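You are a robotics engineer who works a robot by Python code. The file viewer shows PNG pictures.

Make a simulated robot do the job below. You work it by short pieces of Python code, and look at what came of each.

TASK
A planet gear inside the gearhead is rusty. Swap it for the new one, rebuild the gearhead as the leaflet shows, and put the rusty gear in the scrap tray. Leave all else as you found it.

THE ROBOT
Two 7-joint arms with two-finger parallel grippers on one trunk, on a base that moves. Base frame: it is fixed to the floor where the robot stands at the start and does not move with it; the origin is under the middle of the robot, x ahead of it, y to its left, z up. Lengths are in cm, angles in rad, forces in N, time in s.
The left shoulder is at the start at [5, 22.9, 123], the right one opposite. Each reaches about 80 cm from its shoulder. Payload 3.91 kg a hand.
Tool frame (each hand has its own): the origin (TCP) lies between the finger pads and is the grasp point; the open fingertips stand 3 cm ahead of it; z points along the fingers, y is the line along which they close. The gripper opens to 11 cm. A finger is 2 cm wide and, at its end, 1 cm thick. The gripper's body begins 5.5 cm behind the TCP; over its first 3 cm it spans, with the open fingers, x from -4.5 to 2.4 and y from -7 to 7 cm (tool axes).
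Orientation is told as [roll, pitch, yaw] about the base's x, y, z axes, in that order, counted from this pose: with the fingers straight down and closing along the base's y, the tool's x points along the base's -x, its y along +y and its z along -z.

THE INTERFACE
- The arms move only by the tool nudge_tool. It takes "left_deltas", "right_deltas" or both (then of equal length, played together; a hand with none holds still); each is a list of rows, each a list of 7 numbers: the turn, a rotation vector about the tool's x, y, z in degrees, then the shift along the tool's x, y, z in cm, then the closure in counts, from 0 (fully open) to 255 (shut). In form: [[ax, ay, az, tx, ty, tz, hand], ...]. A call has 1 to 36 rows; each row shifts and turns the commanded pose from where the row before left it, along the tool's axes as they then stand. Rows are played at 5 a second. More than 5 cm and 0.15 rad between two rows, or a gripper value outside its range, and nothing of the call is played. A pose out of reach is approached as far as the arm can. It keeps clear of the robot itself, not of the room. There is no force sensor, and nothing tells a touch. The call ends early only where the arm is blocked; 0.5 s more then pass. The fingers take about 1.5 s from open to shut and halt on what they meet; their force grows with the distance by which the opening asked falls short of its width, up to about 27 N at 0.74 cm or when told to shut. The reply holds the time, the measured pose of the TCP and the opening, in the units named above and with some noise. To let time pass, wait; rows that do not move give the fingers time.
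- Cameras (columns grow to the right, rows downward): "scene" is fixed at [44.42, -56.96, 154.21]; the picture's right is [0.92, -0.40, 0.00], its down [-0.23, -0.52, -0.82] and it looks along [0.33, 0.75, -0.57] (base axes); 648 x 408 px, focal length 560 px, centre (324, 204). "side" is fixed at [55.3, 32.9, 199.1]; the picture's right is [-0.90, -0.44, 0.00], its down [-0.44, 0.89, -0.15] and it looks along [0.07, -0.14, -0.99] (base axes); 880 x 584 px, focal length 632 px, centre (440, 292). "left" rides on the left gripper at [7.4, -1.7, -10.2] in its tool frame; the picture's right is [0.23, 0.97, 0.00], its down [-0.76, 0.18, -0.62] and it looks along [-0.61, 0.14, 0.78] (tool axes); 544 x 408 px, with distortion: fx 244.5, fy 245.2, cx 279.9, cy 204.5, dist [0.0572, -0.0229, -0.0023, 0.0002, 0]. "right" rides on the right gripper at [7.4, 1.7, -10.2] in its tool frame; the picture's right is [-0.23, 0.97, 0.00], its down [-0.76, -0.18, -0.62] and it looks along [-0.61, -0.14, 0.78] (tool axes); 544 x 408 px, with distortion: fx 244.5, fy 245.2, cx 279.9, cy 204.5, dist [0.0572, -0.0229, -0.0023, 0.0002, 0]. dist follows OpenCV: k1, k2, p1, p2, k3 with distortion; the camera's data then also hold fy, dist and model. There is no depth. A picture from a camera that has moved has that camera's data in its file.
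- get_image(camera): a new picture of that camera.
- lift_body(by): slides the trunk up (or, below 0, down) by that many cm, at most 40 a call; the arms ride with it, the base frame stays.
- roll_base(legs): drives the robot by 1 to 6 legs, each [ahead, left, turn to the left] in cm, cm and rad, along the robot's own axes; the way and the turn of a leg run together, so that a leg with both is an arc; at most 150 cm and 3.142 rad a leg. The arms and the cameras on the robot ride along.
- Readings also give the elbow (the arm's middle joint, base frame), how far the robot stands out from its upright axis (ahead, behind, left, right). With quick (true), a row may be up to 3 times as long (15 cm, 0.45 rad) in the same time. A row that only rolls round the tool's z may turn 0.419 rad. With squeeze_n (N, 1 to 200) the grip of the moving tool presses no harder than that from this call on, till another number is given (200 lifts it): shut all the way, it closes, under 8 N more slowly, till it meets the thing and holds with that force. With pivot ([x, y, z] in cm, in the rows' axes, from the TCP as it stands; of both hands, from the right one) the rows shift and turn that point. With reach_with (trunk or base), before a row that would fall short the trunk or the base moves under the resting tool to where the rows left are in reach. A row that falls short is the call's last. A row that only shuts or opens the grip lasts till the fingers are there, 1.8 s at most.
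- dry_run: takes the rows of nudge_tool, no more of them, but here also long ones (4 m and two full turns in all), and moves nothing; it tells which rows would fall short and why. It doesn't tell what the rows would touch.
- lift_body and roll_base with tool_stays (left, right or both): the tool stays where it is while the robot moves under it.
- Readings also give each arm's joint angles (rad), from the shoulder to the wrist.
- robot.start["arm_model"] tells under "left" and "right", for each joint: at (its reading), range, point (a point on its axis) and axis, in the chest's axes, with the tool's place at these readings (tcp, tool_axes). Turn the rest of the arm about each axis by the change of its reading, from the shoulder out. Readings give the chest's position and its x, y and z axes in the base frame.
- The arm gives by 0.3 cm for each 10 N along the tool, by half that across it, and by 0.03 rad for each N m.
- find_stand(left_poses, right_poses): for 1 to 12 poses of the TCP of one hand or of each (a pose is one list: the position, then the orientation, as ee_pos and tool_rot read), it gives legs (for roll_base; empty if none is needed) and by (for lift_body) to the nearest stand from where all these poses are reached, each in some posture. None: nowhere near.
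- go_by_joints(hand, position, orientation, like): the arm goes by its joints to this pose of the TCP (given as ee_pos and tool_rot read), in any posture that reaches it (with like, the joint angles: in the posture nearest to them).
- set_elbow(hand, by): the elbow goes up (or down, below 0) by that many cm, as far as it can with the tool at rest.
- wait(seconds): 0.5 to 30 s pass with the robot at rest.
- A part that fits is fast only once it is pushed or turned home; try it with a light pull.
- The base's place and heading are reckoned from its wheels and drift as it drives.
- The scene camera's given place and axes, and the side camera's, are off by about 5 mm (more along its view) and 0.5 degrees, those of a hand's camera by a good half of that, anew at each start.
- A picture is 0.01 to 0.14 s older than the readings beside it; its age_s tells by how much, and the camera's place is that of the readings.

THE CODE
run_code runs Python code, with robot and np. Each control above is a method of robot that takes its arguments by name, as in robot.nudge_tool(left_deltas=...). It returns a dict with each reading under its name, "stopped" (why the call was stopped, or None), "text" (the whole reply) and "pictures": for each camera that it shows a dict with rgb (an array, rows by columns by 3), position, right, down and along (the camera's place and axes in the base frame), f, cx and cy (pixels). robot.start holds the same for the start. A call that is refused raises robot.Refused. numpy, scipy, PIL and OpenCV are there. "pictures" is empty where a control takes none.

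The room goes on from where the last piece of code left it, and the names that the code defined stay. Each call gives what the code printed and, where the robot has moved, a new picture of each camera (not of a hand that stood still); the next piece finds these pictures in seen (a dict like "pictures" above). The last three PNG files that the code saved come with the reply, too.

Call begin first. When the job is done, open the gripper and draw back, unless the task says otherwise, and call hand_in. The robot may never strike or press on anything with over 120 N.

Request:
begin()

```text
The code runs in /workdir/runs/start0.
time: 0.0
left_ee_pos: [36.18, 20.83, 117.15]
left_tool_rot: [-0.001, 0.002, 0.003]
left_gripper_width: 11.01
left_joint angles: [-0.546, 2.344, 0.819, 2.1, 2.183, -1.347, 0.965]
left_elbow: [18.09, 44.32, 141.63]
right_ee_pos: [39.37, -13.71, 113.69]
right_tool_rot: [0.0, -0.001, 0.001]
right_gripper_width: 11.02
right_joint angles: [1.606, 0.688, -1.285, 1.977, -1.421, 1.841, -1.826]
right_elbow: [30.13, -41.11, 124.46]
trunk travel left (down, up): [-45.0, 5.3]
robot x, y, heading: [-0.05, 0.08, -0.003]
stands out: [43.9, 29.5, 51.2, 47.6]
chest position: [-0.05, 0.04, 122.97]
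chest axes: [[1.0, 0.0, 0.0], [0.0, 1.0, 0.0], [0.0, 0.0, 1.0]]
at 0 s; pictures: scene, right, left, side
```

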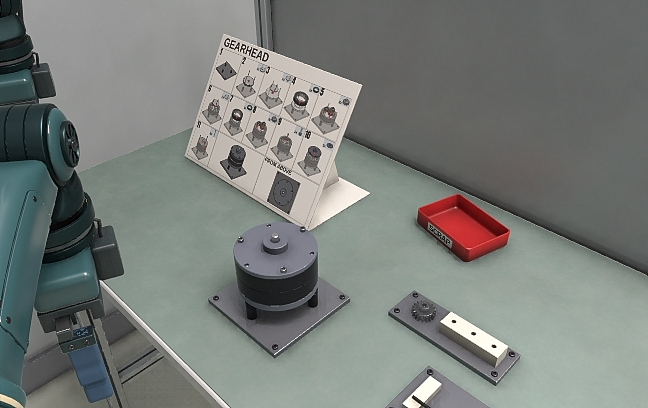

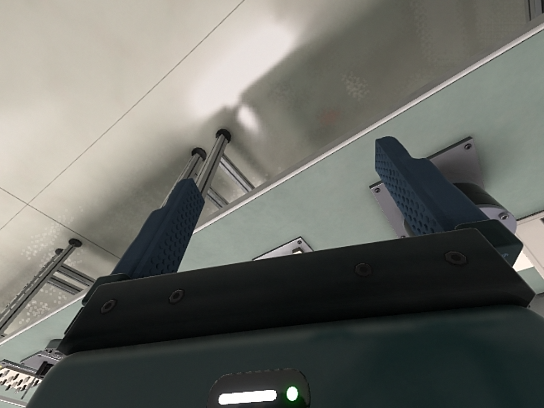

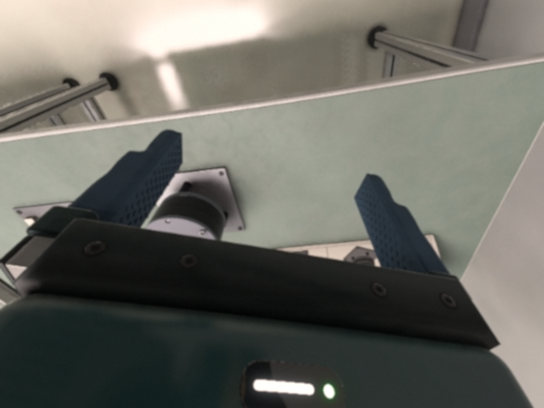

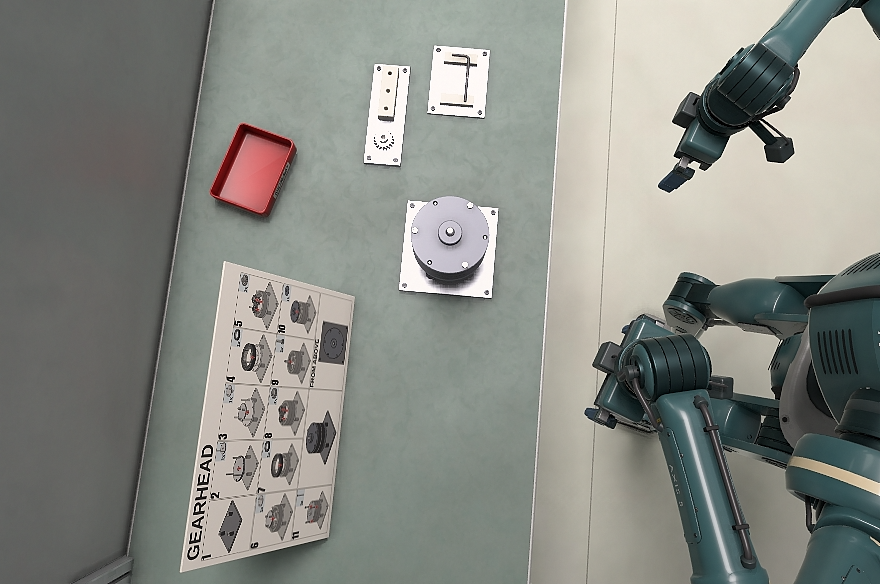

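```python
import cv2, json
from PIL import Image
print(robot.start.keys())
for k,v in robot.start.items():
    if k not in('pictures','text'): print(k, v)
P=robot.start['pictures']
for k,v in P.items(): print(k,{a:b for a,b in v.items() if a!='rgb'})
def crop(p,x0,y0,x1,y1,s,name):
    rgb=p['rgb'] if isinstance(p,dict) else p
    im=Image.fromarray(rgb[y0:y1,x0:x1]).resize((int((x1-x0)*s),int((y1-y0)*s)),Image.BICUBIC); im.save(name); return im
crop(P['scene'],170,20,380,240,5,'a.png')
crop(P['side'],340,30,520,310,4,'b.png')
im=crop(P['side'],170,250,370,580,4,'c.png'); im.rotate(-90,expand=True).save('c.png')
```

```text
dict_keys(['stopped', 'text', 'time', 'left_ee_pos', 'left_tool_rot', 'left_gripper_width', 'left_joint angles', 'left_elbow', 'right_ee_pos', 'right_tool_rot', 'right_gripper_width', 'right_joint angles', 'right_elbow', 'trunk travel left (down, up)', 'robot x, y, heading', 'stands out', 'chest position', 'chest axes', 'pictures', 'arm_model'])
stopped None
time 0.0
left_ee_pos [36.18, 20.83, 117.15]
left_tool_rot [-0.001, 0.002, 0.003]
left_gripper_width 11.01
left_joint angles [-0.546, 2.344, 0.819, 2.1, 2.183, -1.347, 0.965]
left_elbow [18.09, 44.32, 141.63]
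right_ee_pos [39.37, -13.71, 113.69]
right_tool_rot [0.0, -0.001, 0.001]
right_gripper_width 11.02
right_joint angles [1.606, 0.688, -1.285, 1.977, -1.421, 1.841, -1.826]
right_elbow [30.13, -41.11, 124.46]
trunk travel left (down, up) [-45.0, 5.3]
robot x, y, heading [-0.05, 0.08, -0.003]
stands out [43.9, 29.5, 51.2, 47.6]
chest position [-0.05, 0.04, 122.97]
chest axes [[1.0, 0.0, 0.0], [0.0, 1.0, 0.0], [0.0, 0.0, 1.0]]
arm_model {'left': {'at': [-0.54611, 2.34398, 0.81856, 2.09893, 2.18411, -1.34687, 0.96534], 'range': [[-1.15192, 2.96706], [-0.40143, 2.56563], [-2.56563, 2.56563], [0.03491, 2.51327], [-2.86234, 2.86234], [-2.00713, 2.00713], [-3.00197, 3.00197]], 'point': [[5.0, 16.46, 0.0], [5.0, 22.9, 0.0], [8.37, 29.56, 5.55], [17.96, 44.07, 18.69], [24.78, 37.1, 17.68], [36.12, 20.75, 13.16], [36.13, 20.75, 7.66]], 'axis': [[0.0, -1.0, 0.0], [0.8545, 0.0, -0.5194], [-0.3628, -0.7157, -0.5968], [0.37, 0.4772, -0.7971], [-0.5559, 0.8011, 0.2216], [-0.8216, -0.57, -0.0005], [-0.0007, 0.0001, 1.0]], 'slides': [False, False, False, False, False, False, False], 'tcp': [36.14, 20.75, -5.84], 'tool_axes': [[-1.0, -0.0011, -0.0007], [-0.0011, 1.0, -0.0001], [0.0007, -0.0001, -1.0]]}, 'right': {'at': [1.60553, 0.68731, -1.28526, 1.97816, -1.4207, 1.8408, -1.82614], 'range': [[-1.15192, 2.96706], [-0.40143, 2.56563], [-2.56563, 2.56563], [0.03491, 2.51327], [-2.86234, 2.86234], [-2.00713, 2.00713], [-3.00197, 3.00197]], 'point': [[5.0, -16.46, 0.0], [5.0, -22.9, 0.0], [12.18, -28.8, 0.25], [30.15, -41.08, 1.44], [34.38, -32.71, 4.29], [39.34, -13.69, 9.74], [39.35, -13.69, 4.24]], 'axis': [[0.0, -1.0, 0.0], [0.0347, 0.0, -0.9994], [0.7725, -0.6344, 0.0268], [-0.2119, -0.2177, 0.9527], [0.2435, 0.9324, 0.2672], [-0.9675, 0.2528, -0.0005], [0.0006, 0.0003, -1.0]], 'slides':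 [False, False, False, False, False, False, False], 'tcp': [39.35, -13.68, -9.26], 'tool_axes': [[-1.0, 0.0002, -0.0006], [0.0002, 1.0, 0.0003], [0.0006, 0.0003, -1.0]]}}
scene {'position': array([ 44.42, -56.96, 154.21]), 'right': array([ 0.9157, -0.4018,  0.    ]), 'down': array([-0.2281, -0.5199, -0.8232]), 'along': array([ 0.3308,  0.7538, -0.5678]), 'f': 560.5, 'cx': 324.0, 'cy': 204.0, 'age_s': 0.042}
right {'position': array([ 31.95, -11.99, 124.08]), 'right': array([ 2.268e-01,  9.739e-01, -5.000e-04]), 'down': array([ 0.7613, -0.177 ,  0.6237]), 'along': array([ 0.6073, -0.1418, -0.7817]), 'f': 244.5, 'cx': 279.9, 'cy': 204.5, 'fy': 245.2, 'dist': array([ 0.0572, -0.0229, -0.0023,  0.0002,  0.    ]), 'model': 'radial', 'age_s': 0.031}
left {'position': array([ 28.67,  19.  , 127.36]), 'right': array([-0.2283,  0.9736, -0.    ]), 'down': array([0.761 , 0.1786, 0.6237]), 'along': array([ 0.6072,  0.1424, -0.7817]), 'f': 244.5, 'cx': 279.9, 'cy': 204.5, 'fy': 245.2, 'dist': array([ 0.0572, -0.0229, -0.0023,  0.0002,  0.    ]), 'model': 'radial', 'age_s': 0.041}
side {'position': array([ 55.3,  32.9, 199.1]), 'right': array([-0.896 , -0.4441,  0.    ]), 'down': array([-0.439 ,  0.8857, -0.1507]), 'along': array([ 0.0669, -0.135 , -0.9886]), 'f': 631.6, 'cx': 440.0, 'cy': 292.0, 'age_s': 0.039}
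at 0 s; pictures: a.png, b.png, c.png
```

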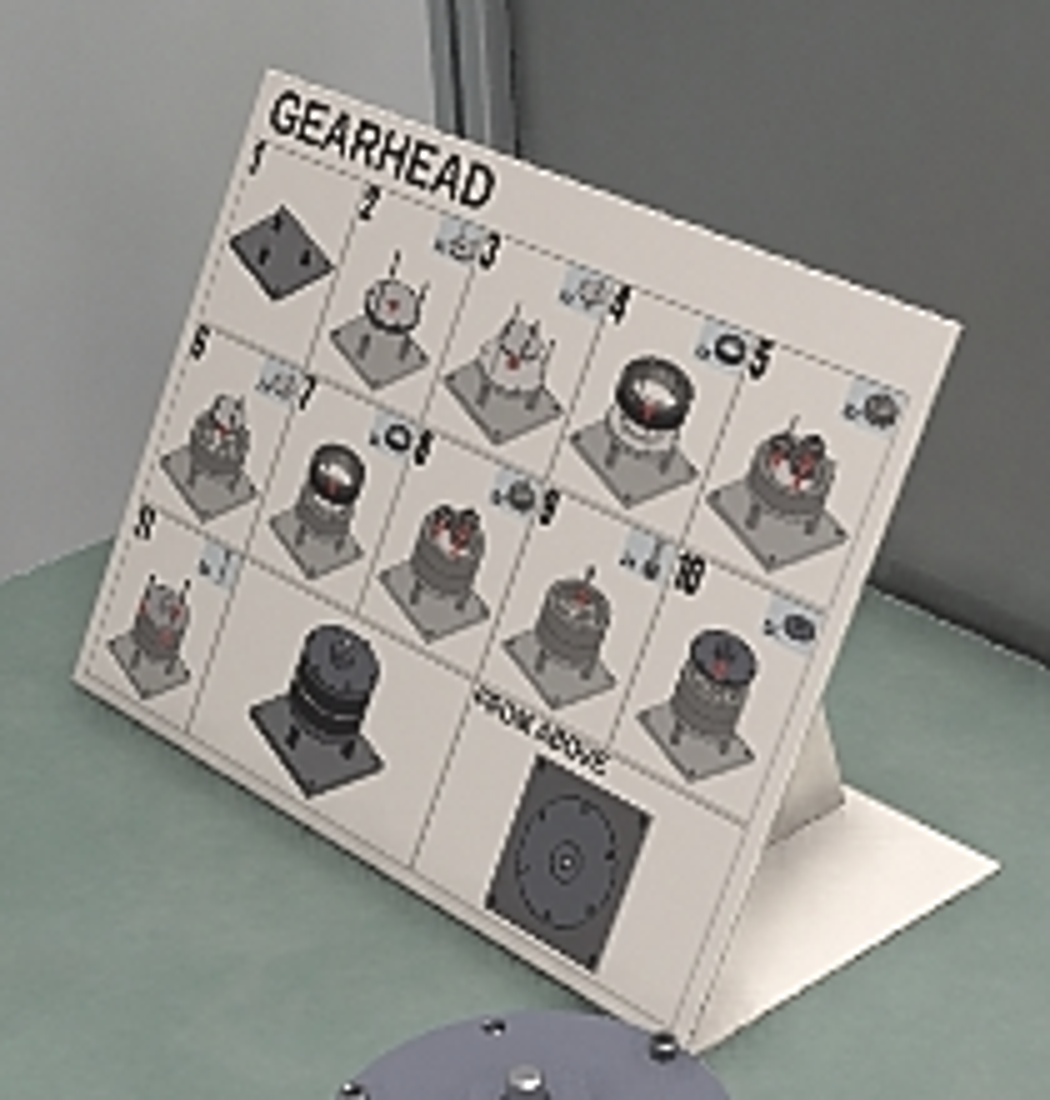

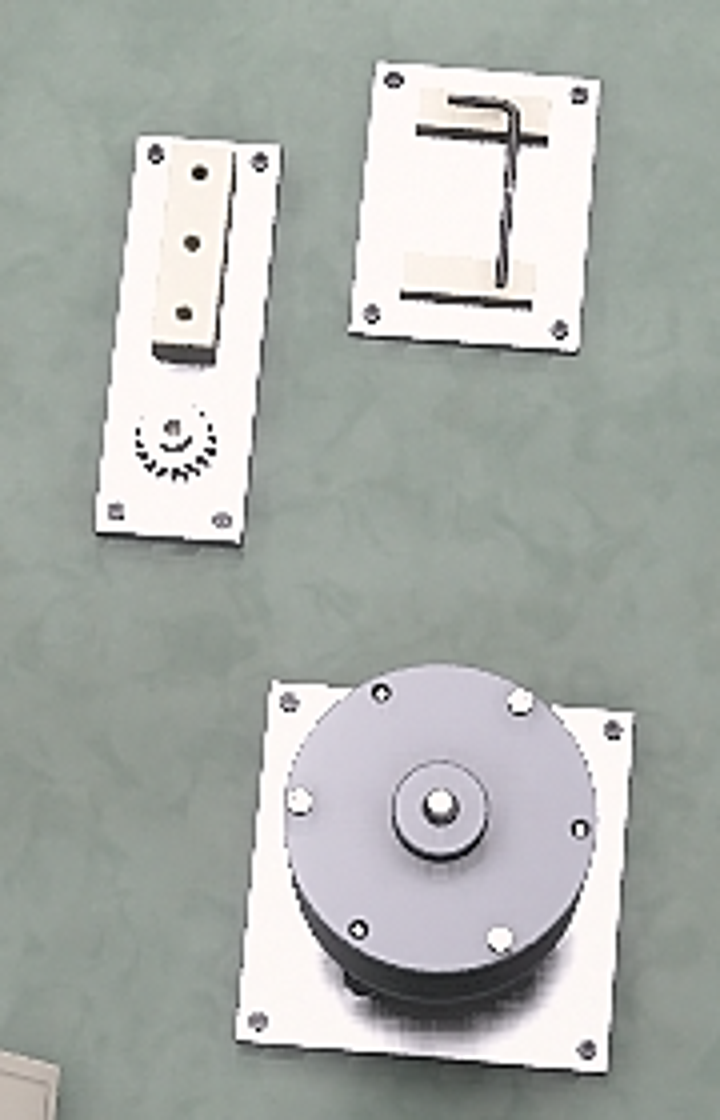

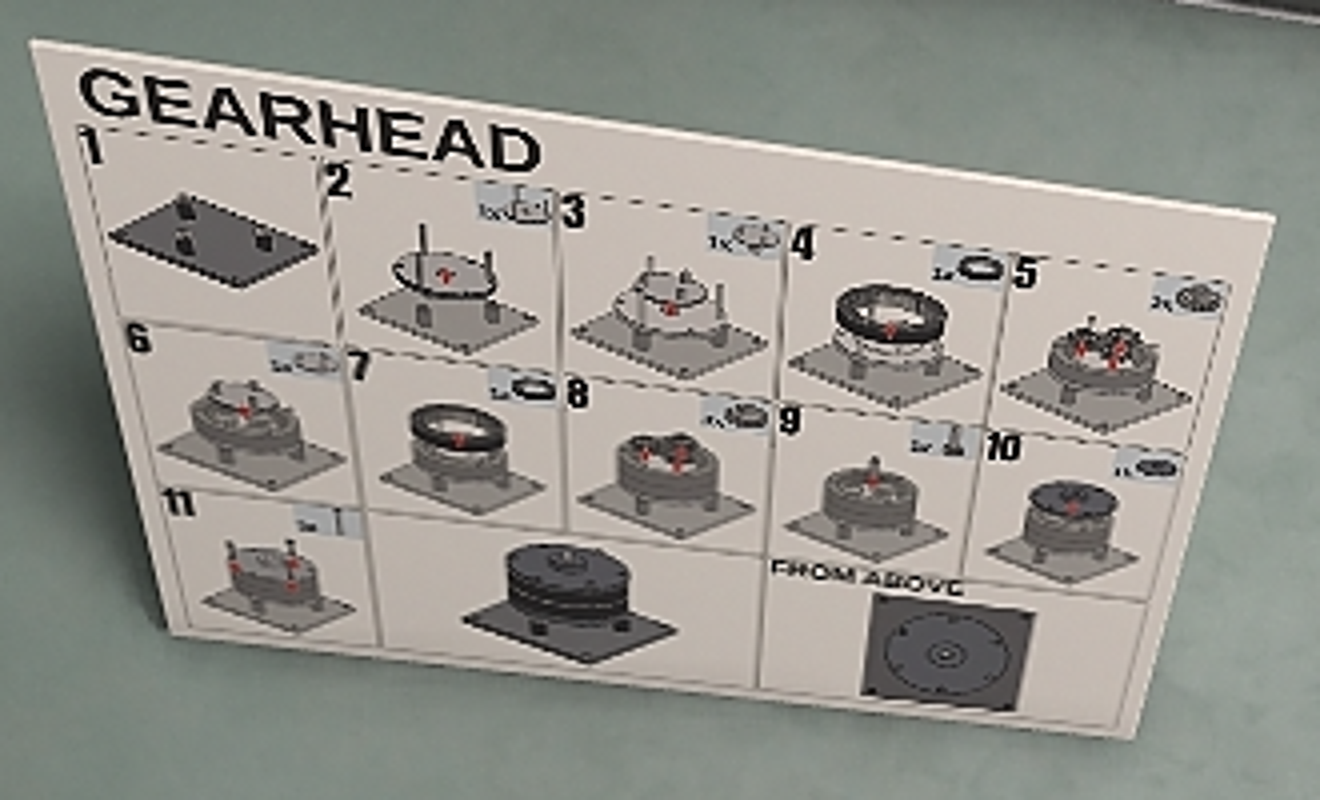

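```python
from scipy.spatial.transform import Rotation as Rot
np.set_printoptions(precision=3,suppress=True,linewidth=150)
def camR(p): 
    M=np.array([p['right'],p['down'],p['along']],float); U,_,Vt=np.linalg.svd(M); return U@Vt
def Kof(p): return np.array([[p['f'],0,p['cx']],[0,p.get('fy',p['f']),p['cy']],[0,0,1.]])
def ray(p,u,v):
    d=p.get('dist',np.zeros(5))
    x=cv2.undistortPoints(np.array([[[u,v]]],float),Kof(p),np.array(d,float))[0,0]
    r=camR(p).T@np.array([x[0],x[1],1.]); return np.array(p['position'],float), r/np.linalg.norm(r)
def onz(p,u,v,z):
    o,d=ray(p,u,v); return o+d*(z-o[2])/d[2]
def proj(p,X):
    X=np.atleast_2d(np.array(X,float)); Xc=(X-np.array(p['position']))@camR(p).T
    uv,_=cv2.projectPoints(Xc,np.zeros(3),np.zeros(3),Kof(p),np.array(p.get('dist',np.zeros(5)),float)); return uv[:,0,:]
def tri(obs):
    A=np.zeros((3,3));b=np.zeros(3);rs=[ray(*o) for o in obs]
    for o,d in rs:
        M=np.eye(3)-np.outer(d,d);A+=M;b+=M@o
    X=np.linalg.solve(A,b); return X,[round(float(np.linalg.norm(np.cross(X-o,d))),3) for o,d in rs]
S,T=P['scene'],P['side']
print('shaft top',tri([(S,275,236),(T,450,230.7)]))
print('plate corners')
for a,b in [((275,357),(498.5,208)),((350,299),(408,200.5)),((208,299),(492,298))]: print(tri([(S,*a),(T,*b)]))
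print('new gear',tri([(S,424,307),(T,383.3,137)]))
for b in [(455.5,58),(468.5,57),(465,101)]: print(onz(T,*b,96))
print('tray',tri([(S,458,194),(T,210,193)]),tri([(S,510,230),(T,241,124)]),tri([(S,467,250),(T,297,143)]))
print('leaflet',tri([(S,223,34),(T,180,572)]),tri([(S,362,85),(T,224,262)]),tri([(S,308,231),(T,355,297)]),tri([(S,184,156),(T,329,538)]))
crop(S,190,200,540,408,3.5,'a.png')
```

```text
shaft top (array([ 65.133,   9.717, 100.224]), [0.157, 0.157])
plate corners
(array([60.413, -1.405, 86.186]), [0.183, 0.183])
(array([76.046,  4.811, 86.696]), [0.297, 0.297])
(array([54.122, 14.387, 86.829]), [0.073, 0.073])
new gear (array([85.245, -3.5  , 88.683]), [0.35, 0.35])
[ 78.244 -19.501  96.   ]
[ 76.288 -20.68   96.   ]
[ 73.253 -13.068  96.   ]
tray (array([107.882,  20.081,  90.256]), [0.449, 0.449]) (array([109.57 ,   6.064,  90.088]), [0.687, 0.687]) (array([98.847,  4.672, 89.82 ]), [0.729, 0.729])
leaflet (array([ 74.616,  68.595, 113.636]), [0.209, 0.209]) (array([ 90.223,  30.584, 113.027]), [0.343, 0.343]) (array([76.552, 25.072, 86.892]), [0.393, 0.393]) (array([60.862, 63.611, 87.488]), [0.128, 0.128])
at 0 s; pictures: a.png
```

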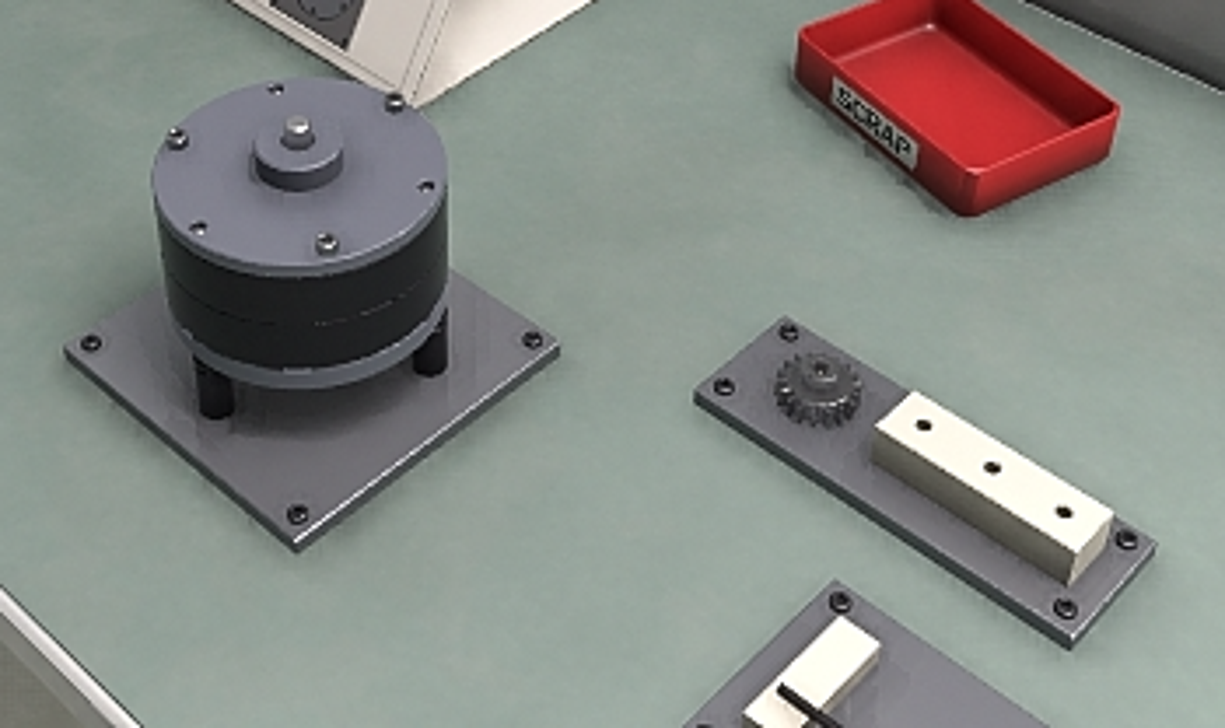

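```python
e1=onz(T,565,2,86);e2=onz(T,530,580,86);print(e1,e2)
d=(e2-e1)/np.linalg.norm(e2-e1);n=np.array([d[1],-d[0],0]);print(n,np.arctan2(n[1],n[0]),e1@n)
print('back',onz(T,213,2,86)@n,onz(T,130,555,86)@n)
for nm,X in dict(gh=[65.1,9.7,100],new=[85.2,-3.5,88],key=onz(T,466,80,89),tray=onz(T,254,168,88),h1=onz(T,390,73,90),h3=onz(T,386,108,90)).items():
    X=np.array(X);print(nm,X,X@n,X@d)
yaw=np.arctan2(n[1],n[0])
print(robot.find_stand(right_poses=[[65,9.7,100,0,0,yaw],[65,9.7,120,0,0,yaw],[85,-3.5,90,0,0,yaw],[88,-13,92,0,0,yaw],[75,-18,90,0,0,yaw],[103,12,97,0,0,yaw]]))
```

```text
[ 66.515 -44.551  86.   ] [27.386 54.893 86.   ]
[0.931 0.366 0.   ] 0.3748731934123141 45.58342452169239
back 113.89268143987098 113.72318656139791
gh [ 65.1   9.7 100. ] 64.1307682760127 -14.81028562615732
new [85.2 -3.5 88. ] 78.00166506832667 -34.453305306872764
key [ 76.122 -19.99   89.   ] 63.51564191998986 -46.47442712121122
tray [103.605  12.264  88.   ] 100.9005369824813 -26.52352303943223
h1 [ 89.098 -14.521  90.   ] 77.5939321944318 -46.136226914099076
h3 [86.645 -8.108 90.   ] 77.65920955148329 -39.2707805830693
{'stopped': None, 'text': 'legs: [[30.0, -7.5, 0.0], [0.0, 0.0, 1.047]]\nby: -10.0', 'legs': [[30.0, -7.5, 0.0], [0.0, 0.0, 1.047]], 'by': -10.0, 'pictures': {}}
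at 0 s; pictures: scene, side
```

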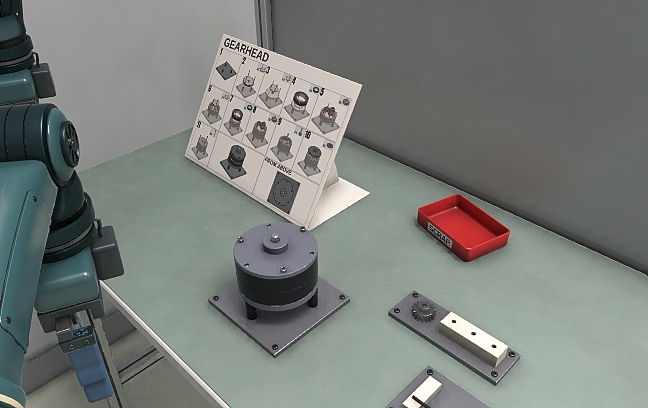

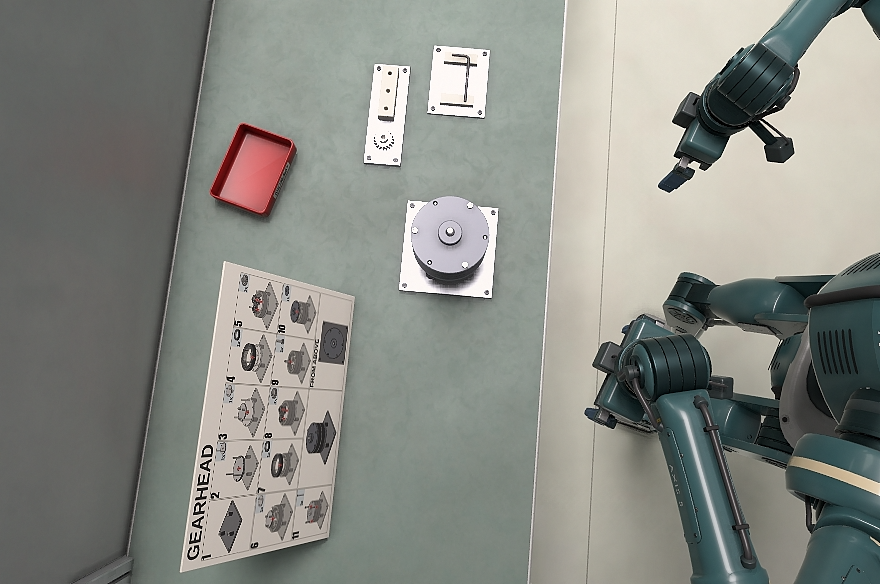

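```python
R0=np.diag([-1.,1,-1])
YT=0.375
nT=np.array([np.cos(YT),np.sin(YT),0]);dT=np.array([-np.sin(YT),np.cos(YT),0]);ez=np.array([0,0,1.])
def W(a,b,z): return a*nT+b*dT+z*ez
def AB(X): X=np.array(X);return np.array([X@nT,X@dT,X[2]])
def rpy2R(r): return Rot.from_euler('xyz',r).as_matrix()@R0
def R2rpy(R): return Rot.from_matrix(R@R0.T).as_euler('xyz')
last=dict(robot.start)
grip={'left':0,'right':0}
def upd(r):
    for k,v in r.items():
        if k not in('pictures',): last[k]=v
    if r.get('stopped'): print('STOPPED:',r['stopped'])
    return r
def pose(h): return np.array(last[h+'_ee_pos'],float),rpy2R(last[h+'_tool_rot'])
def show(h):
    p,R=pose(h);print(h,'pos',p,'ab',AB(p),'rpy',np.array(last[h+'_tool_rot']),'w',last[h+'_gripper_width'],'q',np.array(last[h+'_joint angles']),'t',last['time'])
def mkrows(p0,Ra,p1,Rb,g,step=3.0,astep=0.12,n=None):
    rv=Rot.from_matrix(Ra.T@Rb).as_rotvec()
    if n is None: n=max(1,int(np.ceil(max(np.linalg.norm(p1-p0)/step,np.linalg.norm(rv)/astep))))
    rows=[];R=Ra.copy()
    for i in range(n):
        t=R.T@((p1-p0)/n); rows.append([*np.degrees(rv/n),*t,g]); R=R@Rot.from_rotvec(rv/n).as_matrix()
    return [[float(x) for x in r] for r in rows]
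p,R=pose('right')
rows=mkrows(p,R,p+np.array([0,0,0.]),rpy2R([0,0.6,0]),0)
r=robot.dry_run(right_deltas=rows);print(r['text'])
r=upd(robot.nudge_tool(right_deltas=rows));print(r['text']);print(r['pictures'].keys())
for u in [(222,135),(198,154),(75,244)]: print(AB(onz(P['right'],*u,0)))
for u in [(377,37),(108,82),(70,86)]: print(AB(onz(P['left'],*u,0)))
```

```text
every row is in reach
time: 1.7
left_ee_pos: [36.17, 20.83, 117.14]
left_tool_rot: [-0.001, 0.002, 0.003]
left_gripper_width: 11.01
left_joint angles: [-0.548, 2.344, 0.817, 2.101, 2.182, -1.344, 0.967]
left_elbow: [18.28, 44.13, 141.67]
right_ee_pos: [39.41, -13.78, 113.75]
right_tool_rot: [0.003, 0.6, 0.002]
right_gripper_width: 11.02
right_joint angles: [1.801, 0.555, -1.7, 1.548, -0.859, 1.887, -2.077]
right_elbow: [31.78, -37.35, 129.14]
right joints allow a turn about the tool's z of: [5.585, -0.873]
trunk travel left (down, up): [-45.0, 5.3]
robot x, y, heading: [-0.05, 0.08, -0.003]
stands out: [55.8, 29.5, 51.2, 44.1]
chest position: [0.03, -0.07, 123.1]
chest axes: [[1.0, 0.0, 0.0], [0.0, 1.0, 0.0], [0.0, 0.0, 1.0]]
dict_keys([])
[ 51.167 -77.75    0.   ]
[ 51.765 -96.24    0.   ]
[  52.961 -222.128    0.   ]
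[50.714 46.246  0.   ]
[ 50.705 -76.391   0.   ]
[ 50.025 -94.867  -0.   ]
at 2 s; pictures: scene, right, side
```

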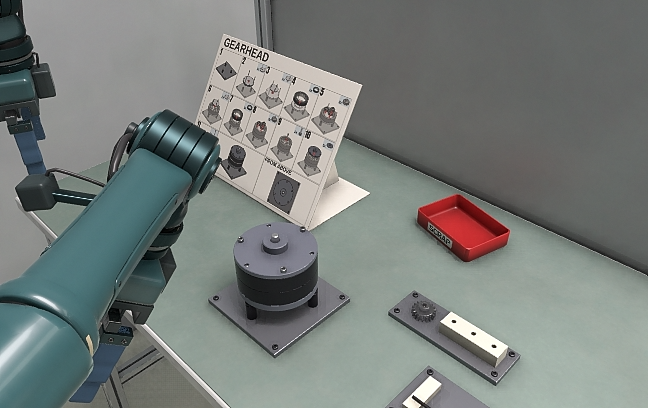

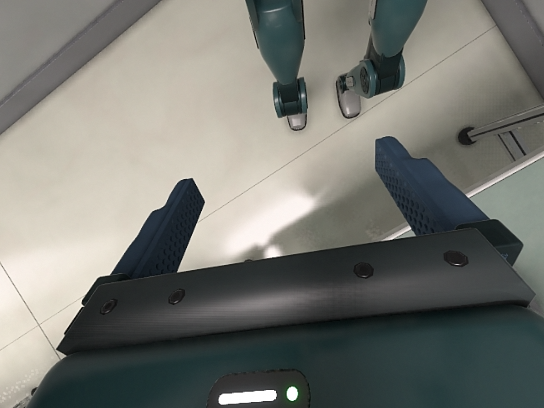

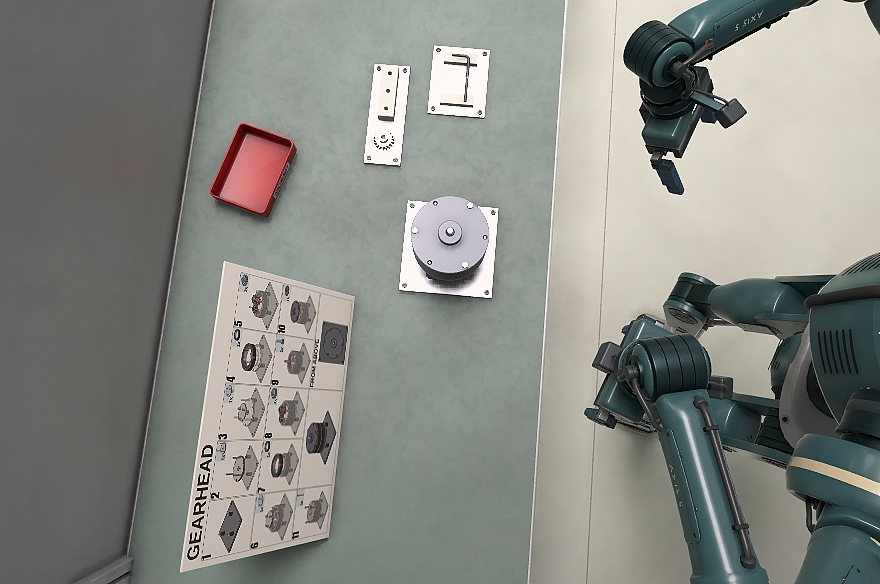

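```python
p,R=pose('right')
upd(robot.nudge_tool(right_deltas=mkrows(p,R,np.array([36,-22,117.]),rpy2R([0,0,0]),0)))
show('right')
r=upd(robot.roll_base(legs=[[0,0,0.378],[0,-22,0],[22,0,0]]));print(r['text'])
```

```text
right pos [ 35.89 -21.92 117.03] ab [ 25.367 -33.542 117.03 ] rpy [ 0.001  0.    -0.001] w 11.02 q [ 2.023  0.998 -1.625  2.107 -1.192  1.723 -2.009] t 3.4
time: 8.7
left_ee_pos: [54.12, 20.62, 117.0]
left_tool_rot: [-0.001, -0.002, 0.388]
left_gripper_width: 11.01
left_joint angles: [-0.543, 2.344, 0.82, 2.096, 2.189, -1.351, 0.963]
left_elbow: [28.27, 35.08, 141.45]
right_ee_pos: [70.03, -18.84, 117.08]
right_tool_rot: [-0.001, -0.001, 0.385]
right_gripper_width: 11.02
right_joint angles: [2.023, 0.993, -1.625, 2.107, -1.192, 1.724, -2.005]
right_elbow: [66.67, -48.31, 130.76]
trunk travel left (down, up): [-44.8, 5.5]
robot x, y, heading: [28.09, -12.29, 0.385]
stands out: [40.9, 29.5, 51.2, 53.8]
chest position: [28.55, -12.29, 122.91]
chest axes: [[0.926, 0.3776, -0.0005], [-0.3776, 0.926, 0.0], [0.0005, 0.0002, 1.0]]
at 9 s; pictures: scene, right, left, side
```

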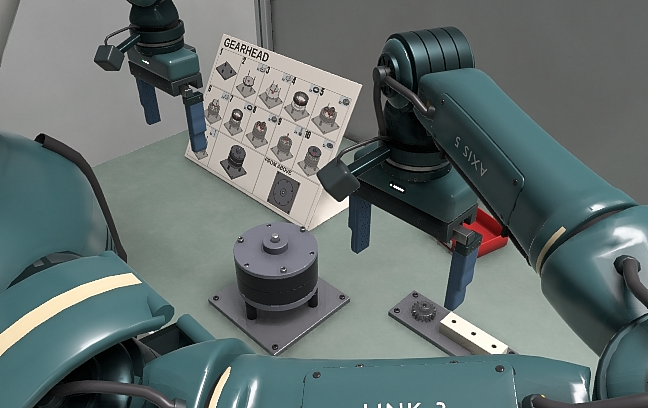

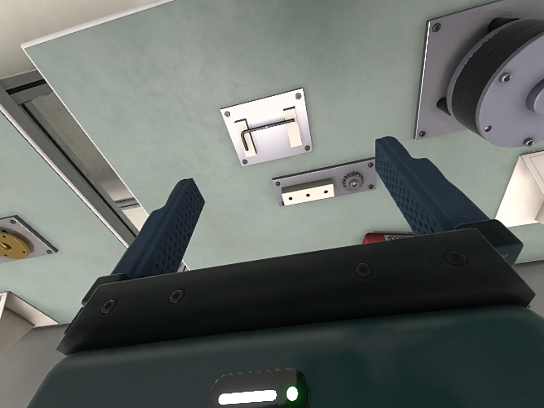

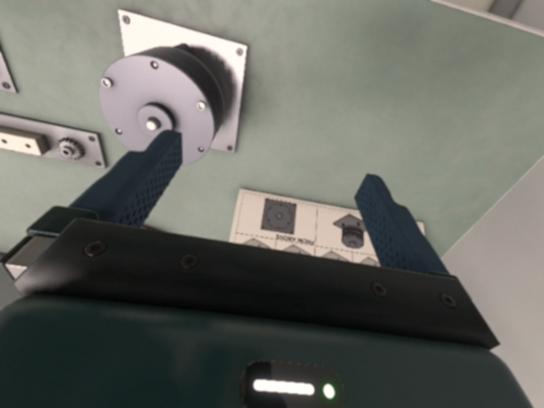

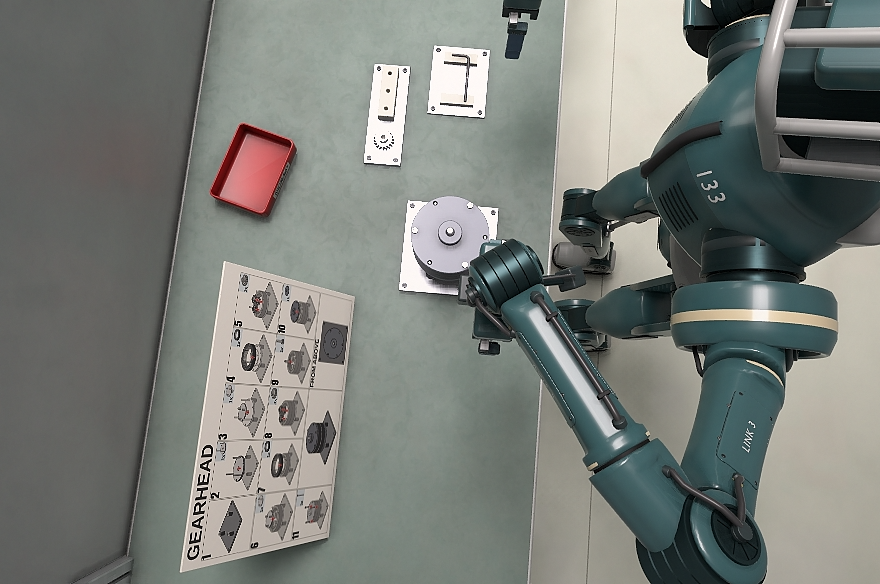

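```python
def RT(yaw=0,pitch=0,roll=0):
    # orientation told in the bench's axes: first roll about a, pitch about b, then yaw about z
    return Rot.from_euler('z',YT).as_matrix()@Rot.from_euler('xyz',[roll,pitch,yaw]).as_matrix()@R0
def send(h,rows,**kw):
    r=None
    for i in range(0,len(rows),36):
        r=upd(robot.nudge_tool(**{h+'_deltas':rows[i:i+36]},**kw))
        if r.get('stopped'): break
    return r
def move(h,p1=None,Rb=None,g=None,step=3.0,astep=0.12,fix=0,tol=0.03,**kw):
    p,R=pose(h)
    p1=p if p1 is None else np.array(p1,float); Rb=R if Rb is None else Rb
    if g is not None: grip[h]=g
    r=send(h,mkrows(p,R,p1,Rb,grip[h],step,astep),**kw)
    for i in range(fix):
        if r.get('stopped'): break
        p,R=pose(h)
        if np.linalg.norm(p-p1)<tol and Rot.from_matrix(R.T@Rb).magnitude()<0.003: break
        r=send(h,mkrows(p,R,p1,Rb,grip[h],step,astep),**kw)
    p,R=pose(h); e=np.linalg.norm(p-p1)
    if e>0.4: print('move err',p-p1,Rot.from_matrix(R.T@Rb).magnitude())
    return r
shots=[]
def snap(cam='right',name=None):
    r=robot.get_image(camera=cam); p=dict(r['pictures'][cam]); 
    if 'right_ee_pos' in r: upd(r)
    p['cam']=cam
    if cam in('left','right'): p['tp'],p['tR']=pose(cam)
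    p['id']=len(shots); shots.append(p)
    if name: Image.fromarray(p['rgb']).save(name)
    return p
move('right',W(63.5,-46.5,98),RT(),fix=1);show('right')
r=robot.get_image(camera='right');print(r.keys(),r['text'])
k0=snap();crop(k0,140,40,420,260,4,'a.png')
```

```text
right pos [ 76.04 -19.95  97.84] ab [ 63.449 -46.415  97.84 ] rpy [ 0.004 -0.003  0.38 ] w 11.02 q [ 1.637  1.019 -1.841  1.99  -1.627  1.356 -2.161] t 11.0
dict_keys(['stopped', 'text', 'taken', 'pictures']) taken
at 11 s; pictures: scene, right, side, a.png
```

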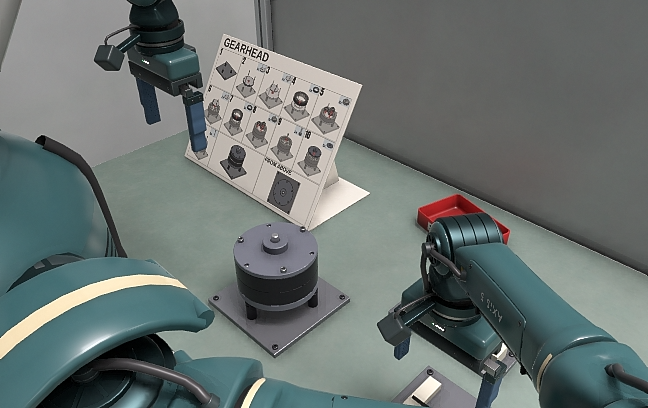

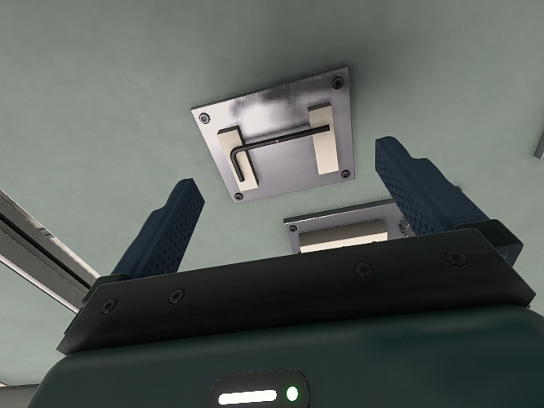

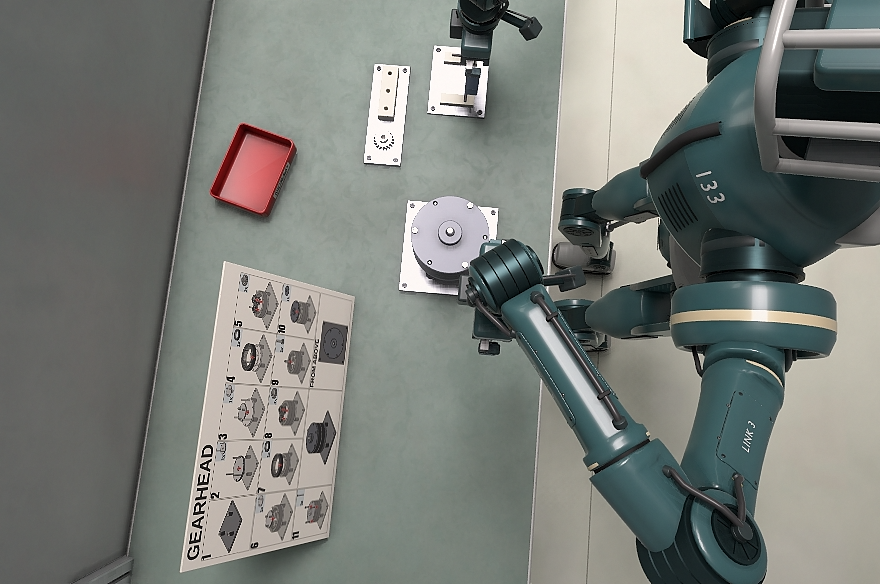

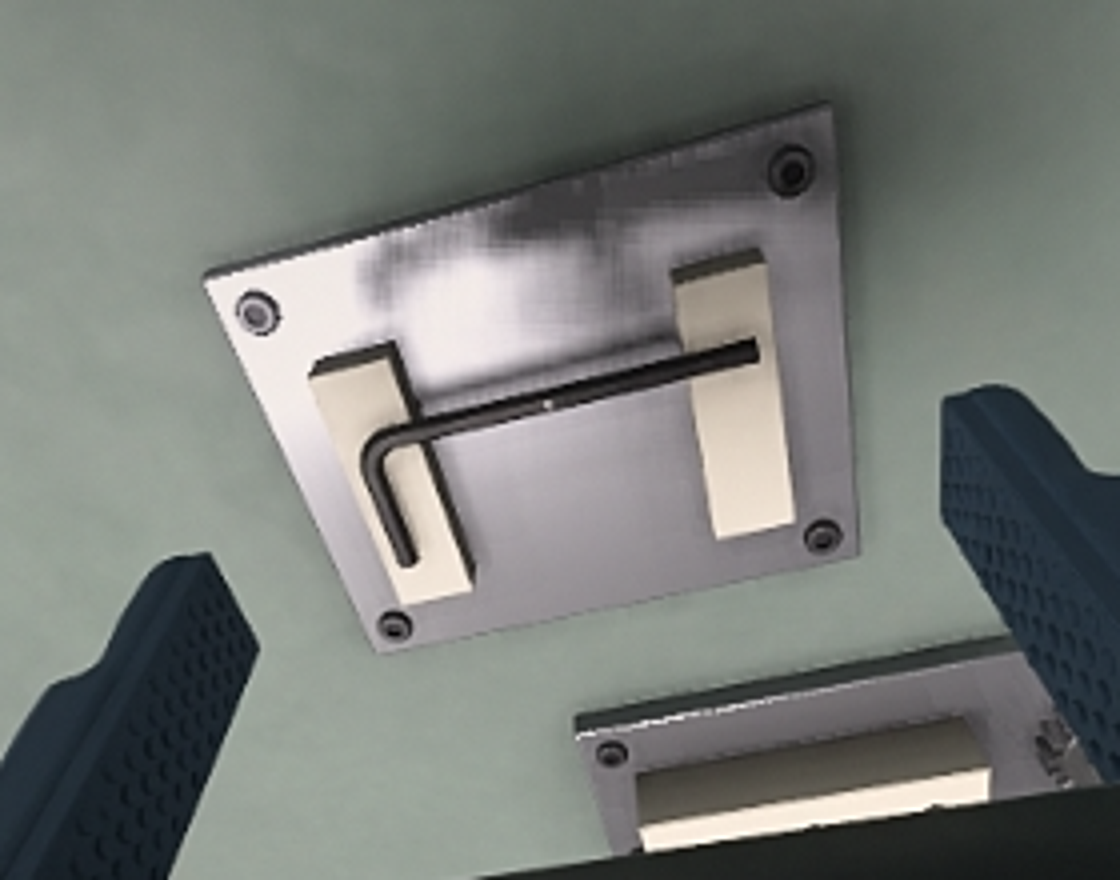

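```python
move('right',W(60,-42,112),RT())
def cam_off(h): return np.array([7.4,1.7 if h=='right' else -1.7,-10.2])
def rect(p,O,U,V,w,hh,s):
    # picture of the plane O+x*U+y*V
    xs,ys=np.meshgrid(np.arange(int(w*s))/s,np.arange(int(hh*s))/s)
    X=O+xs.reshape(-1,1)*U+ys.reshape(-1,1)*V
    uv=proj(p,X).astype(np.float32).reshape(xs.shape+(2,))
    return cv2.remap(p['rgb'],uv[...,0],uv[...,1],cv2.INTER_CUBIC)
LO=W(95,37,113.6);LU=-dT;LV=W(-0.485,0,-0.875);LN=W(-0.875,0,0.485)
Rl=RT(pitch=-0.73)
L=[]
for (x,y) in [(31,12),(31,22),(20,12),(10,12),(10,22)]:
    c=LO+x*LU+y*LV+LN*21
    tp=c-Rl@cam_off('left')
    tip=tp+Rl@np.array([0,0,3.]);print(AB(tp),(tip-LO)@LN)
```

```text
[ 83.121   7.7   110.619] 6.113290056740657
[ 78.271   7.7   101.869] 6.113290056740662
[ 83.121  18.7   110.619] 6.113290056740651
[ 83.121  28.7   110.619] 6.113290056740662
[ 78.271  28.7   101.869] 6.113290056740667
at 13 s; pictures: scene, right, side
```

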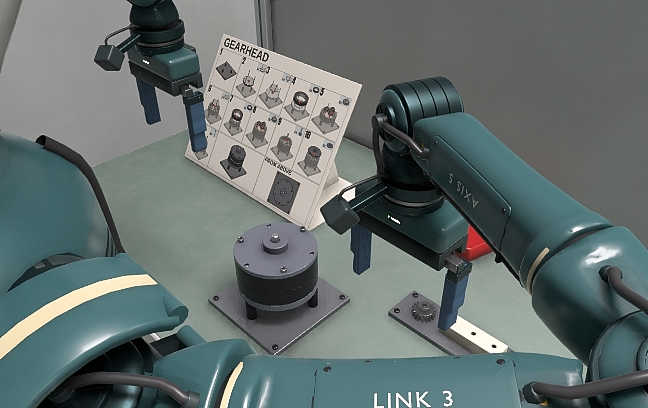

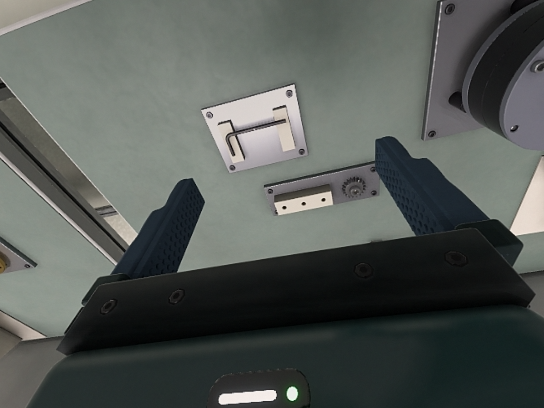

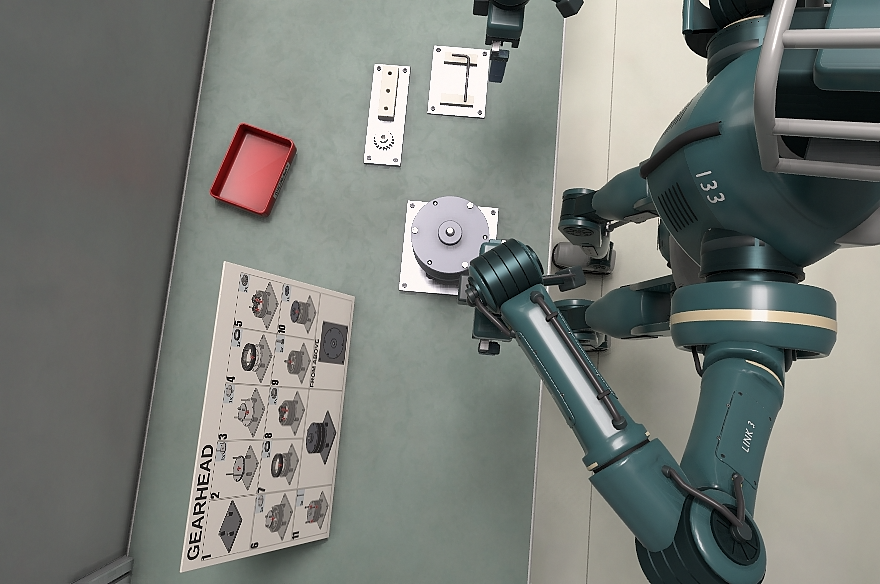

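```python
move('left',W(66,8,114),Rl);show('left')
move('left',W(82,7.7,109));show('left')
l1=snap('left')
move('left',W(82,24,109));show('left')
l2=snap('left')
Image.fromarray(rect(l1,LO+LU*16,LU,LV,27,31,40)).save('a.png')
Image.fromarray(rect(l2,LO,LU,LV,27,31,40)).save('b.png')
```

```text
left pos [ 58.4   31.76 114.15] ab [ 65.974   8.163 114.15 ] rpy [ 0.001 -0.733  0.374] w 11.01 q [-0.438  1.939  0.536  2.32   1.197 -0.993  1.143] t 14.6
left pos [ 73.4   37.04 109.02] ab [ 81.866   7.582 109.02 ] rpy [ 0.001 -0.729  0.376] w 11.01 q [-0.92   2.381  0.648  1.712  1.276 -0.618  1.121] t 16.4
left pos [ 67.49  52.29 108.97] ab [ 81.952  23.937 108.97 ] rpy [ 0.    -0.73   0.374] w 11.01 q [-0.941  2.091  0.648  1.445  1.693 -0.562  0.339] t 18.1
at 18 s; pictures: scene, left, side, a.png, b.png
```

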